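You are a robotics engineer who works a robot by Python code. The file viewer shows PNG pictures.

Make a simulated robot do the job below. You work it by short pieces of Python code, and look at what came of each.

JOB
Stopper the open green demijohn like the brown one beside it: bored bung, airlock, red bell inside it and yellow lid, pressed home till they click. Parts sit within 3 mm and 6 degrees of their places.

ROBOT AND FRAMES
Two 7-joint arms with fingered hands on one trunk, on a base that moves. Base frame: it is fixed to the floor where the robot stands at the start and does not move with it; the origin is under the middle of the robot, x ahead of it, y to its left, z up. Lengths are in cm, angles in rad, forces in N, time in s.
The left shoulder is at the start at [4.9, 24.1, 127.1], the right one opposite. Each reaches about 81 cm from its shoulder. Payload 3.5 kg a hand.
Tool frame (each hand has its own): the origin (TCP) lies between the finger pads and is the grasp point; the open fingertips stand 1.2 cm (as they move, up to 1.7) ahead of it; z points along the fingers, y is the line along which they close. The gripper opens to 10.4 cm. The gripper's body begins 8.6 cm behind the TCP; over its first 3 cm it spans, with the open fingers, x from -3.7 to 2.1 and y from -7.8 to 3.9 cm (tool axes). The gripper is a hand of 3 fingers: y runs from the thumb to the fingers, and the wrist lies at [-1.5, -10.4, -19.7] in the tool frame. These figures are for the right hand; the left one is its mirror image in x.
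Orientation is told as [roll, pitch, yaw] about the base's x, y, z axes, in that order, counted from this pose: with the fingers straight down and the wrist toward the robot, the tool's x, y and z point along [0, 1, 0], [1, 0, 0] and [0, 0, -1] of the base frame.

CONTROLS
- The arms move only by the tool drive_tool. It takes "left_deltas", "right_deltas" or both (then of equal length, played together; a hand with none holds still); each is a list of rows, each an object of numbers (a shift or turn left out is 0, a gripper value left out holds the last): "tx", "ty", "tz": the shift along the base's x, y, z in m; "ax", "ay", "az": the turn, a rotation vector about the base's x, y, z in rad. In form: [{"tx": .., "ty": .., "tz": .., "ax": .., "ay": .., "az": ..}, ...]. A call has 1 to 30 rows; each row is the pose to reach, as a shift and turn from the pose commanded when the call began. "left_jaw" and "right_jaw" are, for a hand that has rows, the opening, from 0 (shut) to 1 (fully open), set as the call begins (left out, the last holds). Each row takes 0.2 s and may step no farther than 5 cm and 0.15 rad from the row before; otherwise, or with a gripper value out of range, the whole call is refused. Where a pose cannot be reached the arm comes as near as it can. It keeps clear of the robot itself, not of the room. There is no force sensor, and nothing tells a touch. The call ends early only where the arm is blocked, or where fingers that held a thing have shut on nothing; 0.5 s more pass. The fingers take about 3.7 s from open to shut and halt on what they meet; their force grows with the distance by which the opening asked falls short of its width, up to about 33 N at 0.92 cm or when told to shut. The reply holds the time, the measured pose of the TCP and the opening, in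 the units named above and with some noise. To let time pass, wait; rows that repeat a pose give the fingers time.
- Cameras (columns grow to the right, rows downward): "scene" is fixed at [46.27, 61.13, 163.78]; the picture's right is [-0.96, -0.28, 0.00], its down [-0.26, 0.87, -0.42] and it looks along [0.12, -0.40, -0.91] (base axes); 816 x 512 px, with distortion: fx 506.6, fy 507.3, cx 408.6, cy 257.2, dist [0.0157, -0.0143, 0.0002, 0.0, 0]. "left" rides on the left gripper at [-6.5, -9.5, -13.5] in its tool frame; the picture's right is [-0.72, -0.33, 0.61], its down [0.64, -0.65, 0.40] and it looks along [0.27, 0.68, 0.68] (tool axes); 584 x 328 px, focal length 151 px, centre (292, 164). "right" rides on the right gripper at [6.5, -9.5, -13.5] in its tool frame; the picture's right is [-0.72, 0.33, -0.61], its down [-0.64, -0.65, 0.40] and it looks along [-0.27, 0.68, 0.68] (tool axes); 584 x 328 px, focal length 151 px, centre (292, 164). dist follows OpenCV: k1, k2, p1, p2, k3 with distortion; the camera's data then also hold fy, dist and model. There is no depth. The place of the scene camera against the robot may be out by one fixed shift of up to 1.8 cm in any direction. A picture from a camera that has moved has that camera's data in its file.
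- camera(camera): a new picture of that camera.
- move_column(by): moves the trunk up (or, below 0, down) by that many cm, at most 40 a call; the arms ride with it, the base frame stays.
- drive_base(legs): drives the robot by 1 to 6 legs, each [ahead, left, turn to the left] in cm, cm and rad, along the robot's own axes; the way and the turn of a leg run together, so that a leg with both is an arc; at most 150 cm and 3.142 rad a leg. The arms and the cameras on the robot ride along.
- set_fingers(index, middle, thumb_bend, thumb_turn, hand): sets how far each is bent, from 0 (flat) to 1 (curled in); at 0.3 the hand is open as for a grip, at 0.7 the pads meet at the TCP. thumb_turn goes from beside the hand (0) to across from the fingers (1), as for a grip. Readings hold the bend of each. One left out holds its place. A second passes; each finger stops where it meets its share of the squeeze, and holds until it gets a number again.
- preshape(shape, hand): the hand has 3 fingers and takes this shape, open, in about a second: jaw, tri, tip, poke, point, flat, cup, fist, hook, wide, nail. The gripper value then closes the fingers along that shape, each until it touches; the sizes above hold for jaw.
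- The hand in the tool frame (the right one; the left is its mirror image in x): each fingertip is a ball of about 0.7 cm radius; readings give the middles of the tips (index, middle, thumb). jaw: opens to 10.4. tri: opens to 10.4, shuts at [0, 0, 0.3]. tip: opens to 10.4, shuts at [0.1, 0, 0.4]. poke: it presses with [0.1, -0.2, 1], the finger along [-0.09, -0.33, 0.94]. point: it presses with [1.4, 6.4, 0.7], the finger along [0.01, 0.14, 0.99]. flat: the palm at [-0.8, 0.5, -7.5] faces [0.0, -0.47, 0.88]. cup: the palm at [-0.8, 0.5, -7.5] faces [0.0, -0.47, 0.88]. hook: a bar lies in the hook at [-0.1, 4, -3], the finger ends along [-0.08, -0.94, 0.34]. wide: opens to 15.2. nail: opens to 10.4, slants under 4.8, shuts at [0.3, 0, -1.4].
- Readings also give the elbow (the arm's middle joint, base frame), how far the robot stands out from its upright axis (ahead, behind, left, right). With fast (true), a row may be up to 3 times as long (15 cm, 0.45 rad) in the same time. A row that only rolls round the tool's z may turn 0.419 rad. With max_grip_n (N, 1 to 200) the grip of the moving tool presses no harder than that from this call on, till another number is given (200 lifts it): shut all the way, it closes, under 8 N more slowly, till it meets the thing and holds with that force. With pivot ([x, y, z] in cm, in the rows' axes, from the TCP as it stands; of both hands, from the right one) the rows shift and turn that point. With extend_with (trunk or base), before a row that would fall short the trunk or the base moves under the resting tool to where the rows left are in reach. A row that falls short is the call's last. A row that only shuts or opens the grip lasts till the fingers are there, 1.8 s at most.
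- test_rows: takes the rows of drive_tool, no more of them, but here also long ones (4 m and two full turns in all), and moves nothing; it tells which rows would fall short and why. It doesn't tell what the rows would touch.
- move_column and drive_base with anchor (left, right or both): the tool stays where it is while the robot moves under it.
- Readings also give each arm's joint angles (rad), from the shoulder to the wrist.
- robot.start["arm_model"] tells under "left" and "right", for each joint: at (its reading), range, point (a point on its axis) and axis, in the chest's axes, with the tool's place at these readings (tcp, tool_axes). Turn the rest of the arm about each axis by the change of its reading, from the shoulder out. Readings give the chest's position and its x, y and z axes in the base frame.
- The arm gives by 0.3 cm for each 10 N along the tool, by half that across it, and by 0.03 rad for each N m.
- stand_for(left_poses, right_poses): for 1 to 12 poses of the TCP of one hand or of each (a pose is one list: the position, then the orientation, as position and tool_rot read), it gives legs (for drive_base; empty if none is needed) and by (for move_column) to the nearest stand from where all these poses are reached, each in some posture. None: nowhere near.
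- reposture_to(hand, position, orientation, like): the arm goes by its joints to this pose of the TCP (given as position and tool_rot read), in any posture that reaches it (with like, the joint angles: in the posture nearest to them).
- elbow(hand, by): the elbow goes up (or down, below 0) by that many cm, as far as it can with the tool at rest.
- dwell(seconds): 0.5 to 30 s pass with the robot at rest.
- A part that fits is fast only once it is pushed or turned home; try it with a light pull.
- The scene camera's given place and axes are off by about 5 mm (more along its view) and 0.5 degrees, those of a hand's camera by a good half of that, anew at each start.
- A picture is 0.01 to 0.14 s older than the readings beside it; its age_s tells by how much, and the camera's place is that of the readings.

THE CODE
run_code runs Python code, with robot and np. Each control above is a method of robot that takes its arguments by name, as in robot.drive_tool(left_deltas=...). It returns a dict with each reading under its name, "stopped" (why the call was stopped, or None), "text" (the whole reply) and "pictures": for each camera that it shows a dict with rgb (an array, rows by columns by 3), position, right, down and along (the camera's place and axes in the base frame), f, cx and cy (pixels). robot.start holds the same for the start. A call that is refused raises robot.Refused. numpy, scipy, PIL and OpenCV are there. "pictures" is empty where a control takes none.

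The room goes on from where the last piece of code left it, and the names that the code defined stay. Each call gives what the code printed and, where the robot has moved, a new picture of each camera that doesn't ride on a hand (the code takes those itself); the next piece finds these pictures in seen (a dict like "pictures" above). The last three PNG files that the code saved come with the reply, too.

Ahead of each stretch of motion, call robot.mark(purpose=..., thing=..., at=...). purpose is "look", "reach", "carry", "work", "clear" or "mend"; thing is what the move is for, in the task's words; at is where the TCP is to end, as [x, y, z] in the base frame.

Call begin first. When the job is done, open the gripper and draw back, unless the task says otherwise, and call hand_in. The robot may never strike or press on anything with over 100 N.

Request:
begin()

```text
The code runs in /workdir/runs/start0.
t: 0.0
left_position: [33.45, 35.73, 99.4]
left_tool_rot: [-0.001, 0.002, 0.0]
left_opening: 10.36
left_shape: jaw
left_bend: [0.3, 0.3, 0.3, 0.97]
left_fingertips: [[-0.55, 5.85, 0.33], [1.1, 5.95, 0.32], [0.0, -5.88, 0.2]]
left_joint angles: [-0.379, 0.873, 0.433, 2.503, 0.771, -1.405, 0.478]
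left_elbow: [-0.8, 47.73, 109.06]
right_position: [49.6, 4.44, 109.61]
right_tool_rot: [0.0, 0.001, 0.001]
right_opening: 10.38
right_shape: jaw
right_bend: [0.3, 0.3, 0.3, 0.97]
right_fingertips: [[0.6, 5.82, 0.31], [-1.11, 5.95, 0.33], [-0.04, -5.93, 0.18]]
right_joint angles: [1.299, 0.017, -1.1, 1.651, 0.539, -1.873, 1.201]
right_elbow: [33.79, -21.94, 117.81]
trunk travel left (down, up): [-36.6, 38.8]
robot x, y, heading: [-0.18, 0.05, -0.004]
stands out: [57.1, 24.0, 55.6, 30.4]
chest position: [2.86, -0.05, 127.23]
chest axes: [[0.9967, 0.0, -0.0806], [0.0, 1.0, 0.0], [0.0806, 0.0, 0.9967]]
at 0 s; pictures: scene
```

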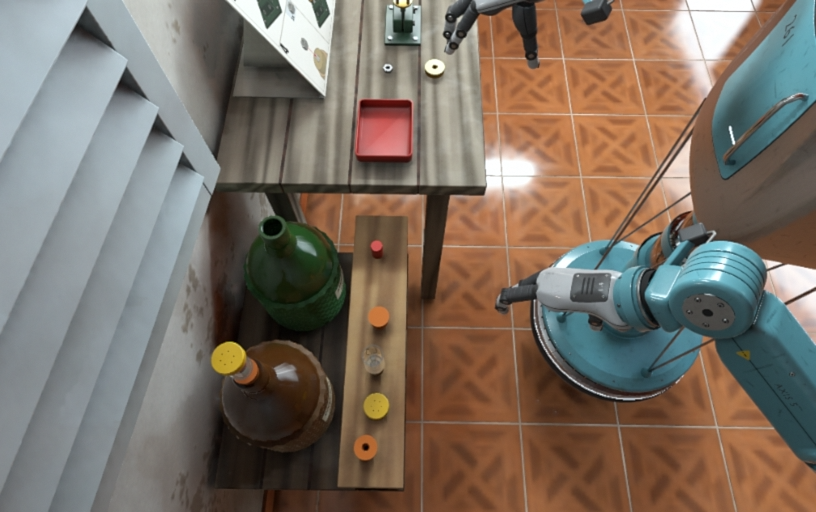

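```python
from PIL import Image
import cv2, json
s=robot.start
print(s.keys())
p=s['pictures']['scene']
print({k:v for k,v in p.items() if k!='rgb'})
im=Image.fromarray(p['rgb'])
im.crop((190,190,430,500)).resize((960,1240),Image.LANCZOS).save('a.png')
print(json.dumps(s['arm_model']))
for c in ['left','right']:
    r=robot.camera(camera=c)
    q=r['pictures'][c]
    print({k:v for k,v in q.items() if k!='rgb'})
    Image.fromarray(q['rgb']).resize((1168,656),Image.LANCZOS).save(c+'.png')
```

```text
dict_keys(['stopped', 'text', 't', 'left_position', 'left_tool_rot', 'left_opening', 'left_shape', 'left_bend', 'left_fingertips', 'left_joint angles', 'left_elbow', 'right_position', 'right_tool_rot', 'right_opening', 'right_shape', 'right_bend', 'right_fingertips', 'right_joint angles', 'right_elbow', 'trunk travel left (down, up)', 'robot x, y, heading', 'stands out', 'chest position', 'chest axes', 'pictures', 'arm_model'])
{'position': array([ 46.27,  61.13, 163.78]), 'right': array([-0.9597, -0.2809,  0.    ]), 'down': array([-0.2552,  0.872 , -0.4178]), 'along': array([ 0.1174, -0.401 , -0.9085]), 'f': 506.6, 'cx': 408.6, 'cy': 257.2, 'fy': 507.3, 'dist': array([ 0.0157, -0.0143,  0.0002,  0.    ,  0.    ]), 'model': 'radial', 'age_s': 0.046}
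{"left": {"at": [-0.37821, 0.87266, 0.43284, 2.50315, 0.77091, -1.40482, 0.47909], "range": [[-1.15192, 2.96706], [-0.40143, 2.56563], [-2.56563, 2.56563], [0.03491, 2.51327], [-2.86234, 2.86234], [-2.00713, 2.00713], [-3.00197, 3.00197]], "point": [[2.0, 17.35, 0.0], [2.0, 24.05, 0.0], [-0.15, 30.98, -5.4], [-2.39, 47.93, -18.12], [6.23, 45.82, -15.15], [20.69, 37.21, -6.48], [24.35, 37.21, -10.59]], "axis": [[0.0, -1.0, 0.0], [0.9293, 0.0, -0.3692], [0.2373, -0.7661, 0.5973], [0.133, -0.5835, -0.8012], [-0.7641, 0.4545, -0.4579], [-0.3445, -0.8875, -0.3061], [-0.6642, 0.0, 0.7475]], "slides": [false, false, false, false, false, false, false], "tcp": [32.69, 35.7, -25.3], "tool_axes": [[0.0, 1.0, -0.0001], [0.9967, 0.0, 0.0806], [0.0806, -0.0001, -0.9967]]}, "right": {"at": [1.29887, 0.01815, -1.10043, 1.65056, 0.53861, -1.87361, 1.20009], "range": [[-1.15192, 2.96706], [-0.40143, 2.56563], [-2.56563, 2.56563], [0.03491, 2.51327], [-2.86234, 2.86234], [-2.00713, 2.00713], [-3.00197, 3.00197]], "point": [[2.0, -17.35, 0.0], [2.0, -24.05, 0.0], [10.71, -24.22, -2.43], [31.44, -22.04, -6.86], [34.77, -13.96, -3.5], [35.9, 2.89, 5.06], [39.56, 2.89, 0.95]], "axis": [[0.0, -1.0, 0.0], [-0.2686, 0.0, -0.9632], [0.9631, -0.0181, -0.2686], [0.2315, -0.4532, 0.8608], [0.0601, 0.8898, 0.4523], [0.6968, -0.3618, 0.6193], [0.6643, 0.0, -0.7475]], "slides": [false, false, false, false, false, false, false], "tcp": [47.9, 4.4, -13.75], "tool_axes": [[-0.0003, 1.0, -0.0003], [0.9967, 0.0003, 0.0807], [0.0807, -0.0003, -0.9967]]}}
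{'position': array([ 23.88,  29.06, 112.71]), 'right': array([-0.325 , -0.7194, -0.6139]), 'down': array([-0.6541,  0.6398, -0.4035]), 'along': array([ 0.683 ,  0.2704, -0.6785]), 'f': 150.8, 'cx': 292.0, 'cy': 164.0, 'age_s': 0.047}
{'position': array([ 39.93,  10.91, 123.23]), 'right': array([ 0.3265, -0.7187,  0.614 ]), 'down': array([-0.6517, -0.6417, -0.4045]), 'along': array([ 0.6846, -0.268 , -0.6778]), 'f': 150.8, 'cx': 292.0, 'cy': 164.0, 'age_s': 0.026}
at 0 s; pictures: a.png, left.png, right.png
```

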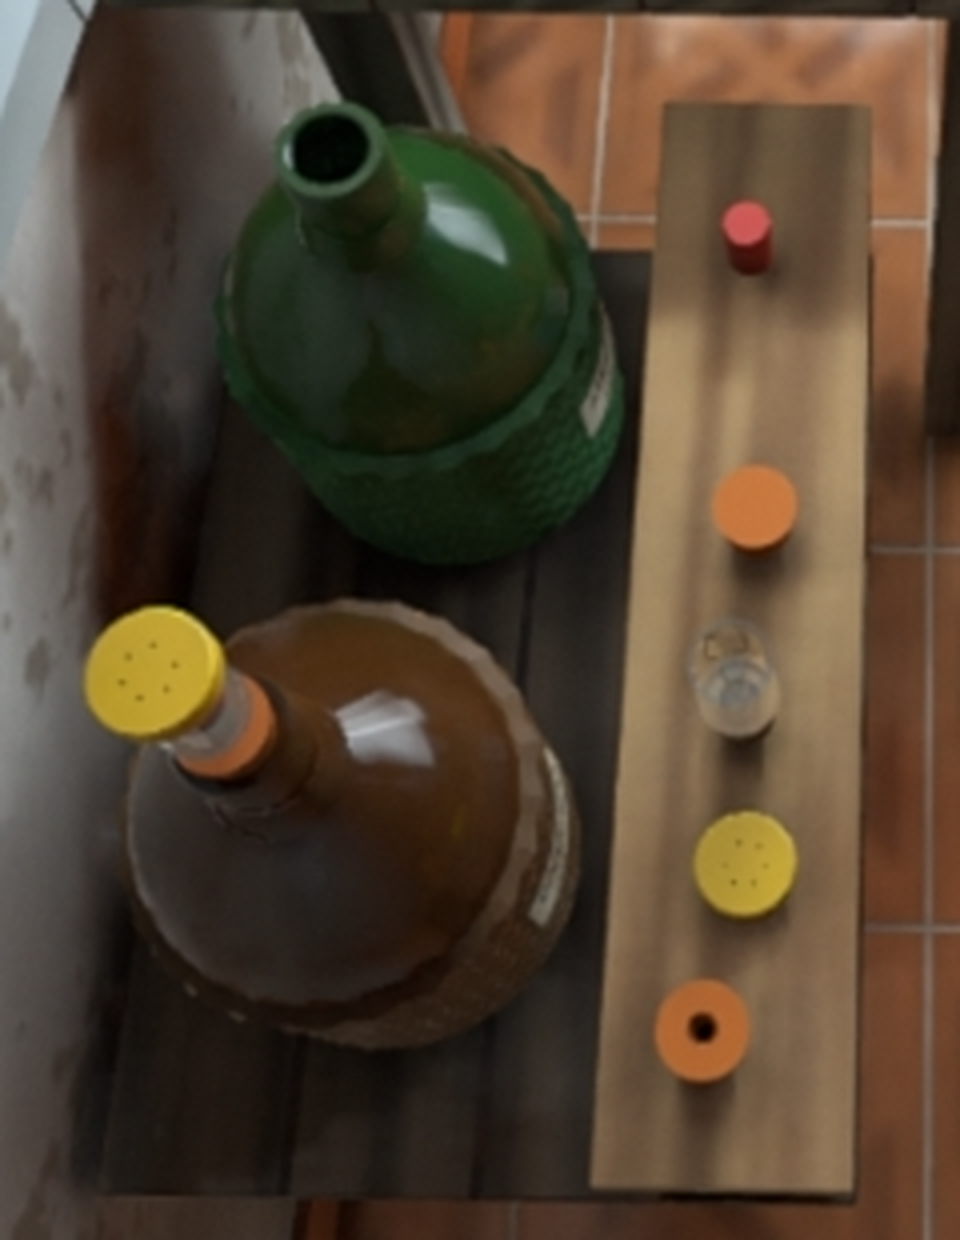

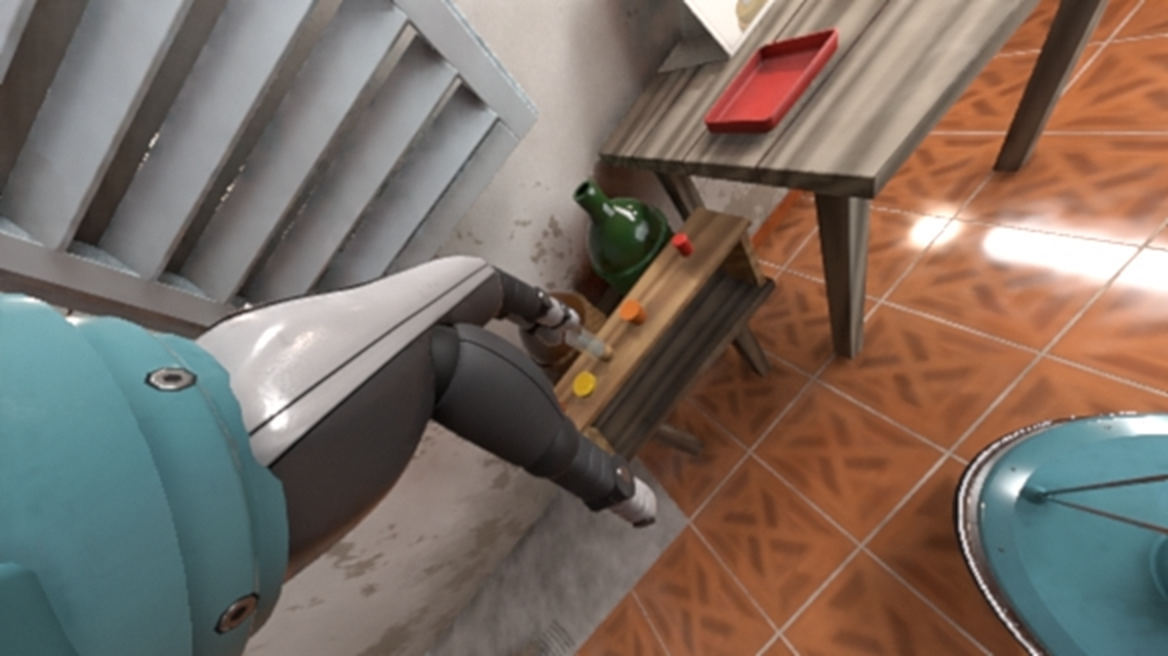

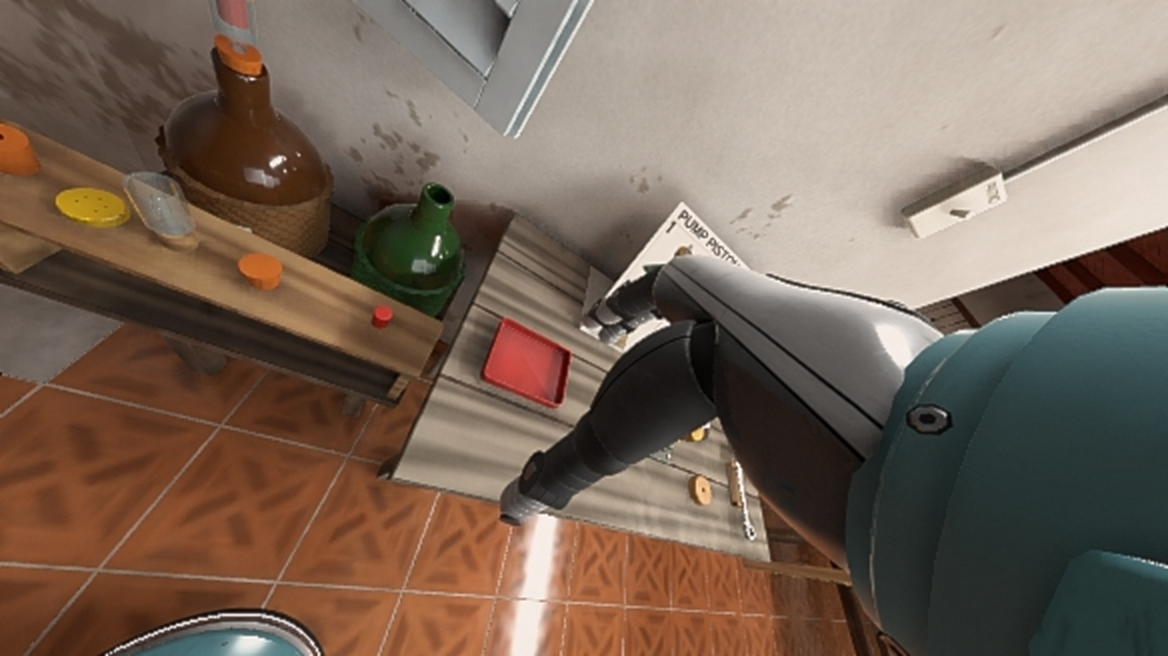

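```python
from PIL import ImageDraw
from scipy.spatial.transform import Rotation as Rot
np.set_printoptions(precision=3,suppress=True,linewidth=160)
def snap(c,n=4):
    acc=None;P=[]
    for i in range(n):
        r=robot.camera(camera=c); q=r['pictures'][c]; P.append(q)
    out=dict(P[-1]); out['rgb']=np.mean([q['rgb'].astype(float) for q in P],0).clip(0,255).astype(np.uint8)
    for k in ['position','right','down','along']:
        out[k]=np.mean([np.array(q[k],float) for q in P],0)
    out['r']={k:v for k,v in r.items() if k not in('pictures','text')}
    return out
def Kof(q): return np.array([[q['f'],0,q['cx']],[0,q.get('fy',q['f']),q['cy']],[0,0,1.]])
def ray(q,uv):
    d=q.get('dist')
    x=cv2.undistortPoints(np.array([[uv]],float),Kof(q),None if d is None else np.array(d,float))[0,0]
    v=x[0]*np.array(q['right'])+x[1]*np.array(q['down'])+np.array(q['along'])
    return np.array(q['position'],float),v/np.linalg.norm(v)
def proj(q,X):
    X=np.atleast_2d(np.array(X,float))-np.array(q['position'])
    C=np.stack([X@q['right'],X@q['down'],X@q['along']],1)
    d=q.get('dist')
    return cv2.projectPoints(C,np.zeros(3),np.zeros(3),Kof(q),None if d is None else np.array(d,float))[0][:,0]
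def tri(obs):
    A=np.zeros((3,3));b=np.zeros(3)
    for q,uv in obs:
        o,d=ray(q,uv);M=np.eye(3)-np.outer(d,d);A+=M;b+=M@o
    X=np.linalg.solve(A,b)
    return X,[ (proj(q,X)[0]-uv).round(1) for q,uv in obs]
def onz(q,uv,z):
    o,d=ray(q,uv);return o+d*(z-o[2])/d[2]
def crop(q,box,s,name,pts=None,grid=10,lines=None):
    x0,y0,x1,y1=box
    im=Image.fromarray(q['rgb']).crop(box).resize((int((x1-x0)*s),int((y1-y0)*s)),Image.BICUBIC)
    D=ImageDraw.Draw(im)
    f=lambda u,v:((u+.5-x0)*s,(v+.5-y0)*s)
    if grid:
        for u in range((x0//grid+1)*grid,x1,grid):
            a,_=f(u,0);D.line([(a,0),(a,6)],fill='white');D.text((a+2,6),str(u),fill='cyan')
        for v in range((y0//grid+1)*grid,y1,grid):
            _,a=f(0,v);D.line([(0,a),(6,a)],fill='white');D.text((8,a-5),str(v),fill='cyan')
    if pts is not None:
        for u,v in pts:
            a,b=f(u,v);D.ellipse([a-1.5,b-1.5,a+1.5,b+1.5],fill='magenta')
    if lines is not None:
        for L in lines: D.line([f(*p) for p in L],fill='cyan')
    if name: im.save(name)
    return im
S0=snap('scene');L0=snap('left');R0=snap('right')
print(L0['r'])
crop(S0,(200,200,410,480),5,'a.png')
crop(L0,(255,80,385,225),8,'b.png')
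crop(R0,(0,0,240,180),6,'c.png')
```

```text
{'stopped': None, 'taken': ''}
at 0 s; pictures: a.png, b.png, c.png
```

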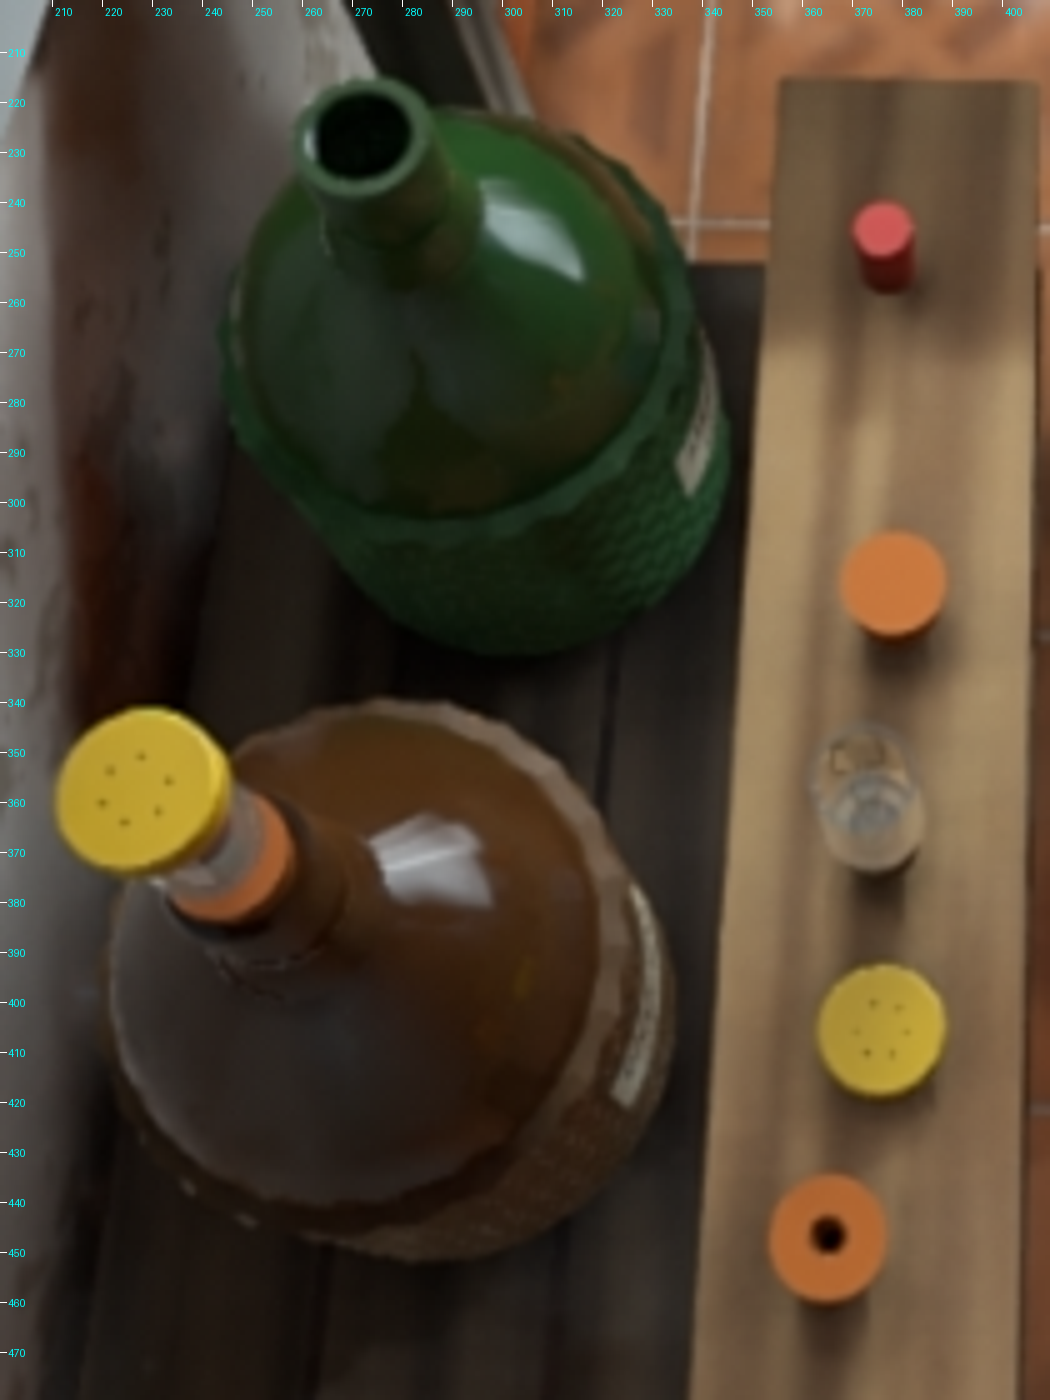

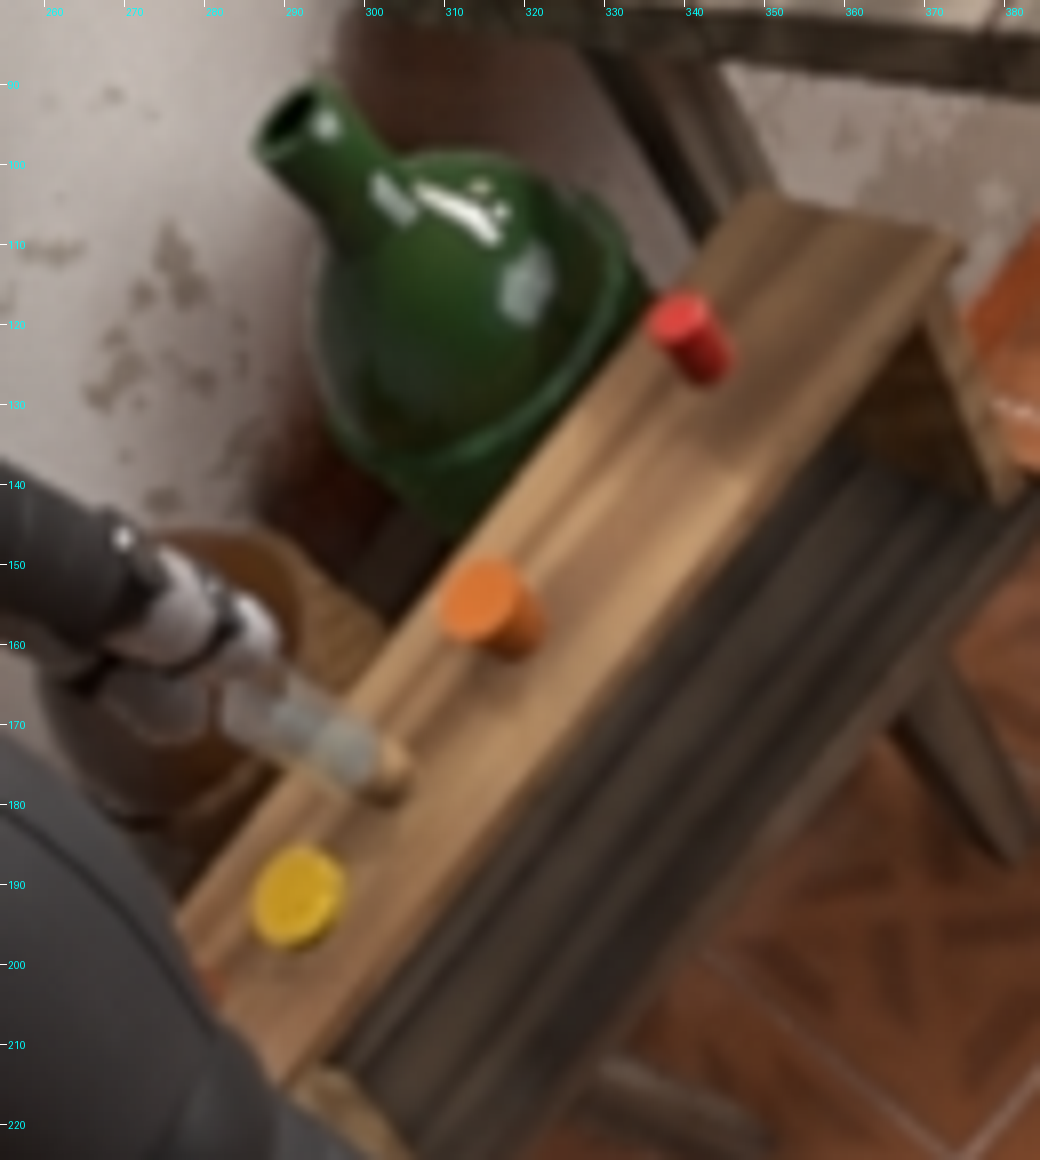

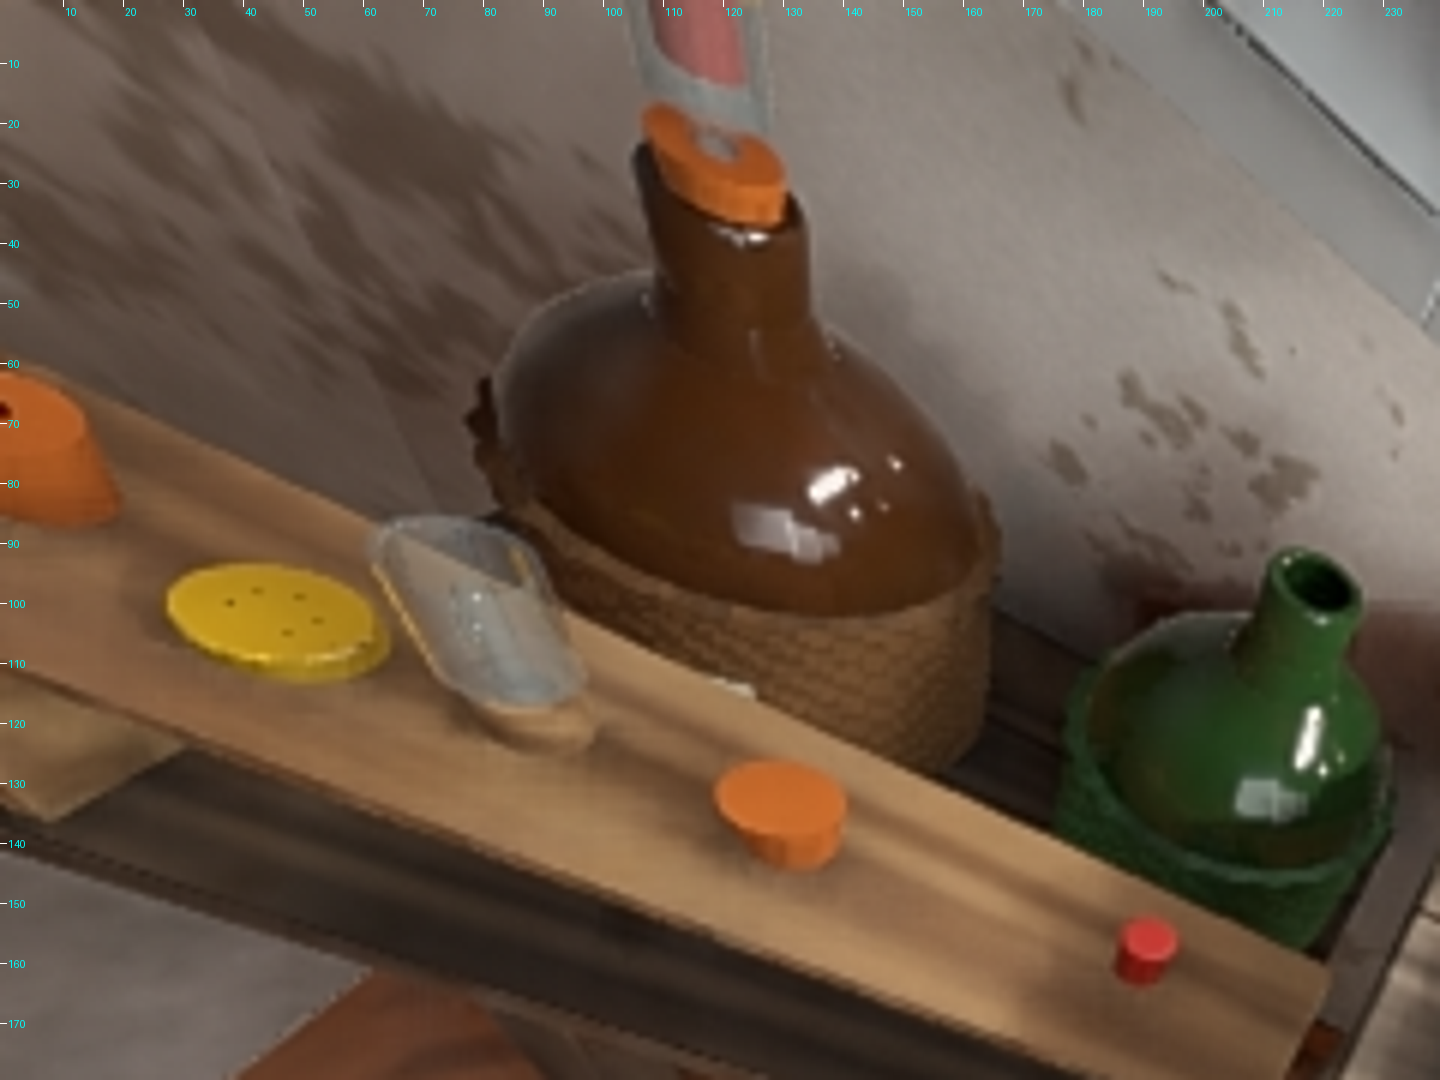

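```python
fs=lambda a,b:(200+a/5-.5,200+b/5-.5)
fl=lambda a,b:(255+a/8-.5,80+b/8-.5)
fr=lambda a,b:(a/6-.5,b/6-.5)
O={
'neck':[(S0,fs(363,136)),(L0,fl(289,121)),(R0,fr(1314,584))],
'bell':[(S0,fs(883,228)),(L0,fl(680,318)),(R0,fr(1151,940))],
'solid':[(S0,fs(893,583)),(L0,fl(481,601)),(R0,fr(780,800))],
'lid':[(S0,fs(881,1028)),(L0,fl(296,892)),(R0,fr(273,612))],
'bung':[(S0,fs(828,1237)),(R0,fr(-5,408))],
'shelf_far':[(S0,fs(780,77)),(L0,fl(752,190)),(R0,fr(1330,965))],
'shelf_near':[(S0,fs(1038,82)),(L0,fl(962,238))],
'airtop':[(S0,fs(864,776)),(R0,fr(452,555))],
'brownbung':[(S0,fs(229,857)),(R0,fr(714,147))],
}
for k,v in O.items():
    print(k,*tri(v))
    if len(v)==3: print('    LR',tri(v[1:])[0],'SL',tri(v[:2])[0],'SR',tri([v[0],v[2]])[0])
crop(S0,(0,0,816,512),2,'a.png',grid=50)
crop(L0,(0,0,584,328),3,'b.png',grid=50)
crop(R0,(0,0,584,328),3,'c.png',grid=50)
```

```text
neck [80.149 28.169 85.047] [array([3.6, 4.8]), array([-0.4, -0. ]), array([ 3.3, -0.3])]
    LR [78.065 28.113 85.965] SL [81.124 27.715 84.669] SR [80.087 28.233 85.228]
bell [63.664 21.644 74.445] [array([3.8, 4.2]), array([-0.6, -0.5]), array([ 3.5, -0.7])]
    LR [62.319 21.853 75.438] SL [64.725 20.989 73.377] SR [63.602 21.727 74.999]
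solid [58.806 35.305 74.599] [array([4.4, 4.2]), array([-0.5, -0.8]), array([ 4.5, -0.6])]
    LR [57.725 35.235 75.361] SL [59.65  35.034 73.703] SR [58.812 35.24  75.145]
lid [54.699 49.989 72.425] [array([4.4, 3.2]), array([-0.5, -0.5]), array([ 6. , -0.1])]
    LR [53.697 49.458 73.408] SL [55.335 49.965 71.704] SR [54.744 49.917 72.813]
bung [54.436 56.933 74.987] [array([2.9, 1.6]), array([ 4.8, -0.4])]
shelf_far [70.607 14.804 70.981] [array([3.5, 4.7]), array([-1.2, -0.4]), array([ 3.1, -0. ])]
    LR [68.905 15.263 72.219] SL [71.938 13.719 69.537] SR [70.426 15.086 71.91 ]
shelf_near [61.428 10.641 69.072] [array([-0.2,  2.2]), array([ 0.7, -1.5])]
airtop [56.848 43.593 81.45 ] [array([4.4, 2.8]), array([ 5.9, -1.1])]
brownbung [73.817 52.573 86.863] [array([3.9, 3.5]), array([ 4.1, -0.2])]
at 0 s; pictures: a.png, b.png, c.png
```

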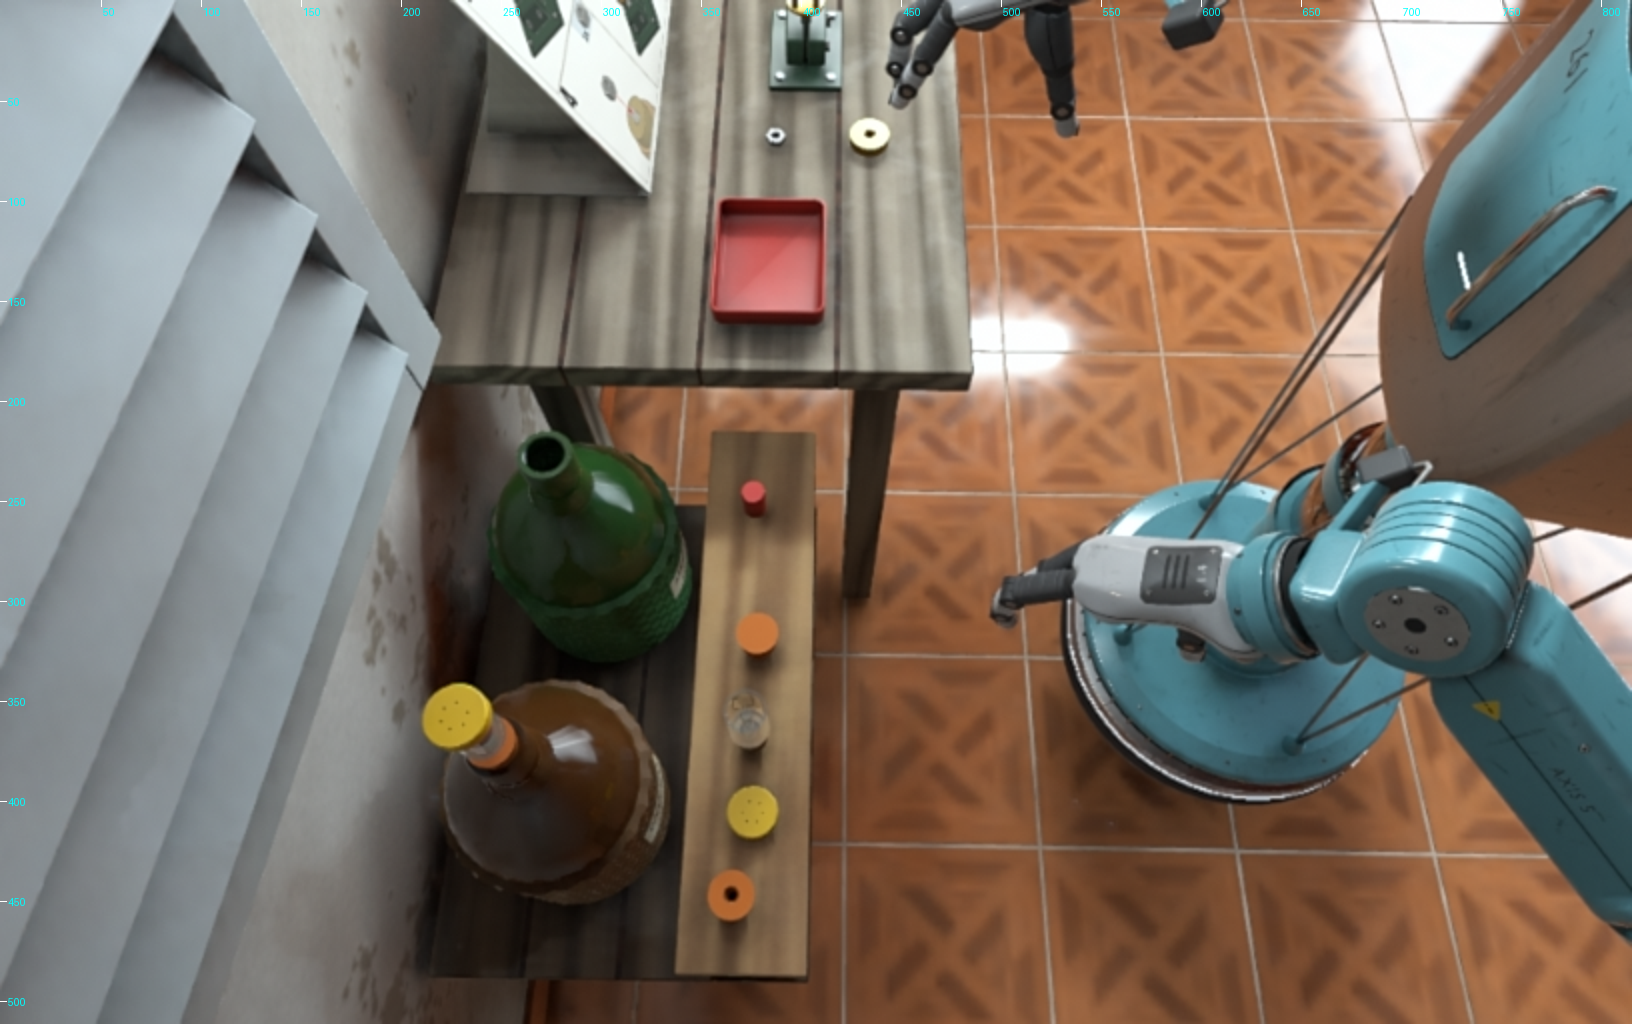

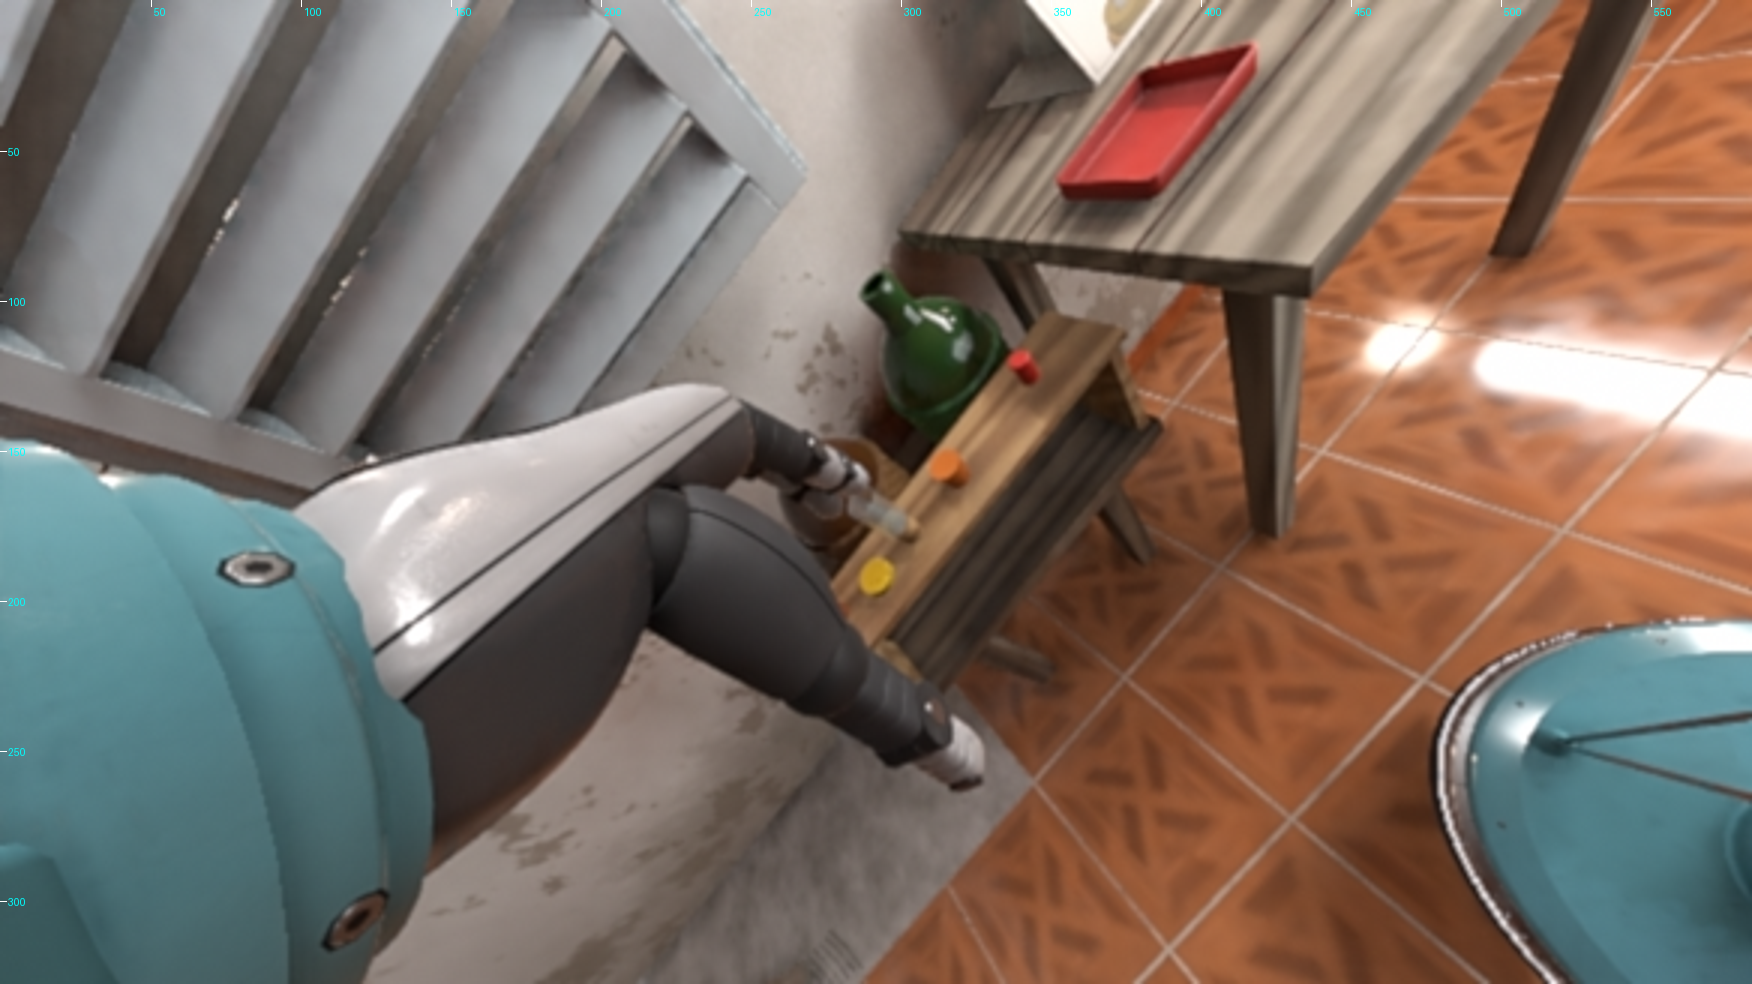

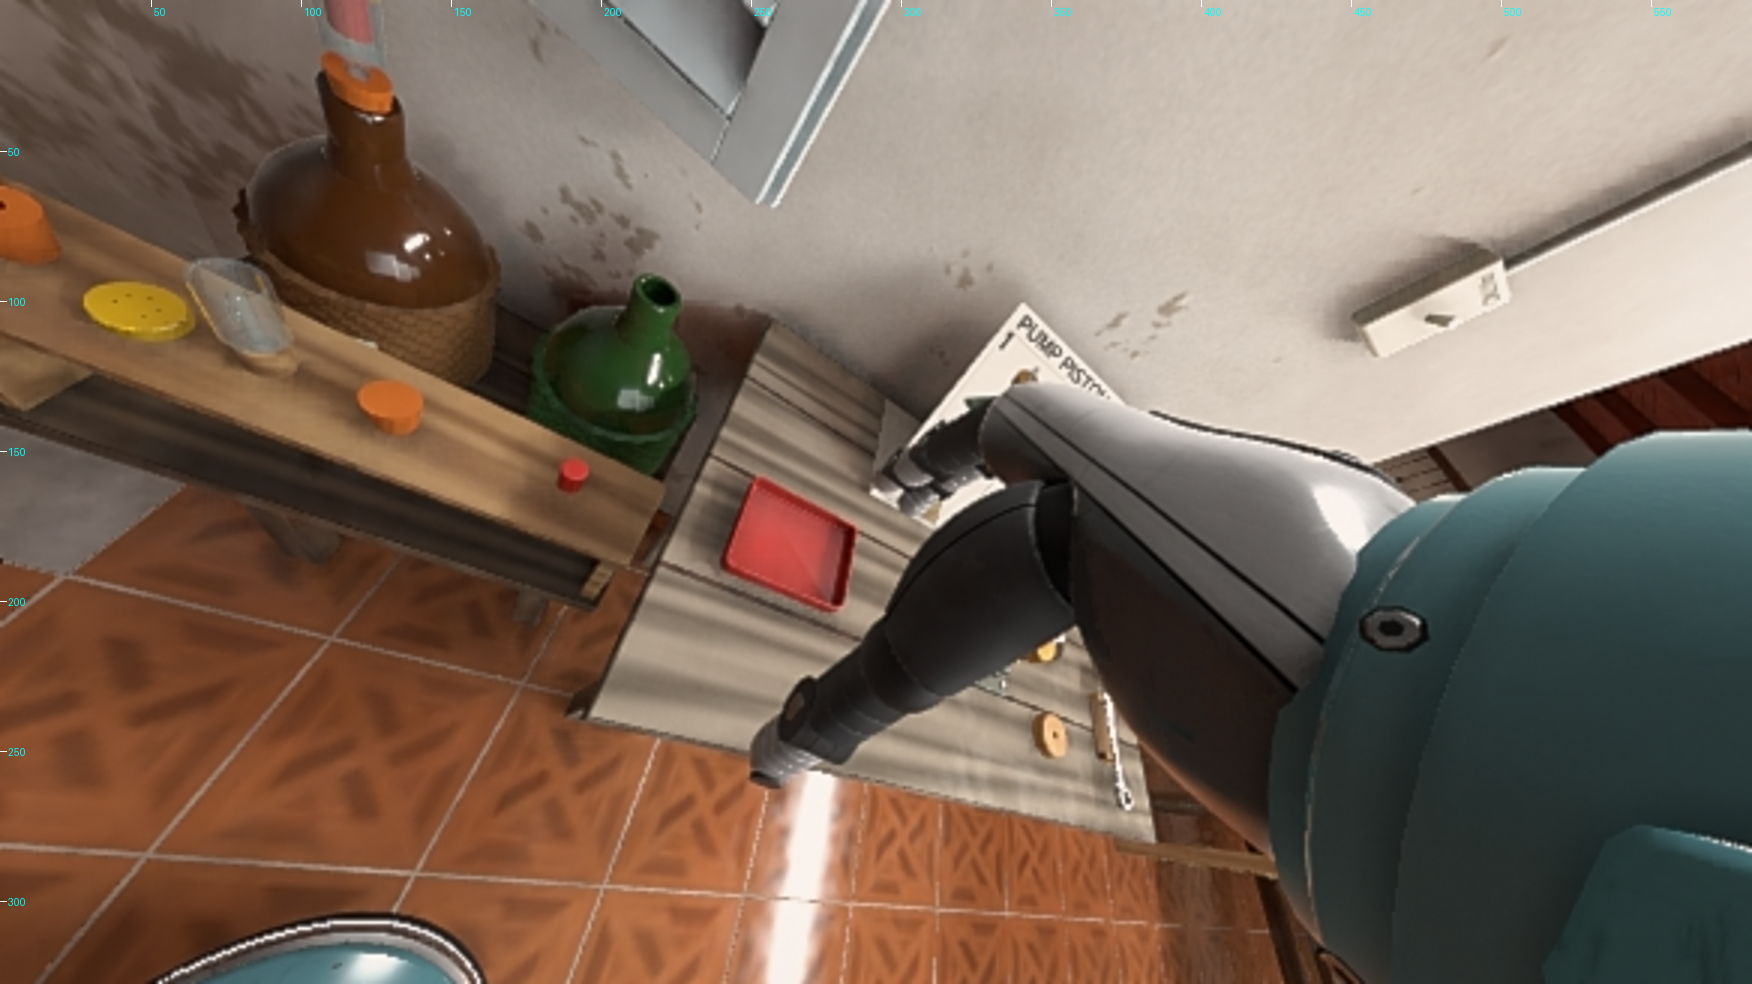

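```python
R00=np.array([[0,1,0],[1,0,0],[0,0,-1.]]).T
def Rtool(rpy): return Rot.from_euler('xyz',rpy).as_matrix()@R00
def tips(r,h): return np.array(r[h+'_position'])+np.array(r[h+'_fingertips'])@Rtool(r[h+'_tool_rot']).T
st=robot.start
T=np.vstack([tips(st,'left'),tips(st,'right')])
print(T); print(proj(S0,T))
a=crop(S0,(430,0,560,90),8,None,pts=proj(S0,T)); b=crop(S0,(480,260,610,350),8,None,pts=proj(S0,T))
im=Image.new('RGB',(1040,1440));im.paste(a,(0,0));im.paste(b,(0,720));im.save('a.png')
a=crop(L0,(240,130,350,280),7,None,pts=proj(L0,T[:3])); b=crop(R0,(235,130,345,280),7,None,pts=proj(R0,T[3:]))
im=Image.new('RGB',(1540,1050));im.paste(a,(0,0));im.paste(b,(770,0));im.save('b.png')
a=crop(S0,(130,110,240,250),5,None); b=crop(L0,(190,0,280,110),6,None); c=crop(R0,(210,0,300,90),6,None)
im=Image.new('RGB',(1640,700));im.paste(a,(0,0));im.paste(b,(550,0));im.paste(c,(1100,0));im.save('c.png')
```

```text
[[ 39.299  35.18   99.059]
 [ 39.399  36.83   99.067]
 [ 27.57   35.73   99.212]
 [ 55.419   5.046 109.294]
 [ 55.551   3.336 109.274]
 [ 43.67    4.394 109.436]]
[[512.237 303.164]
 [509.059 314.181]
 [599.668 330.448]
 [457.05   59.105]
 [459.019  50.563]
 [538.935  72.376]]
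at 0 s; pictures: a.png, b.png, c.png
```

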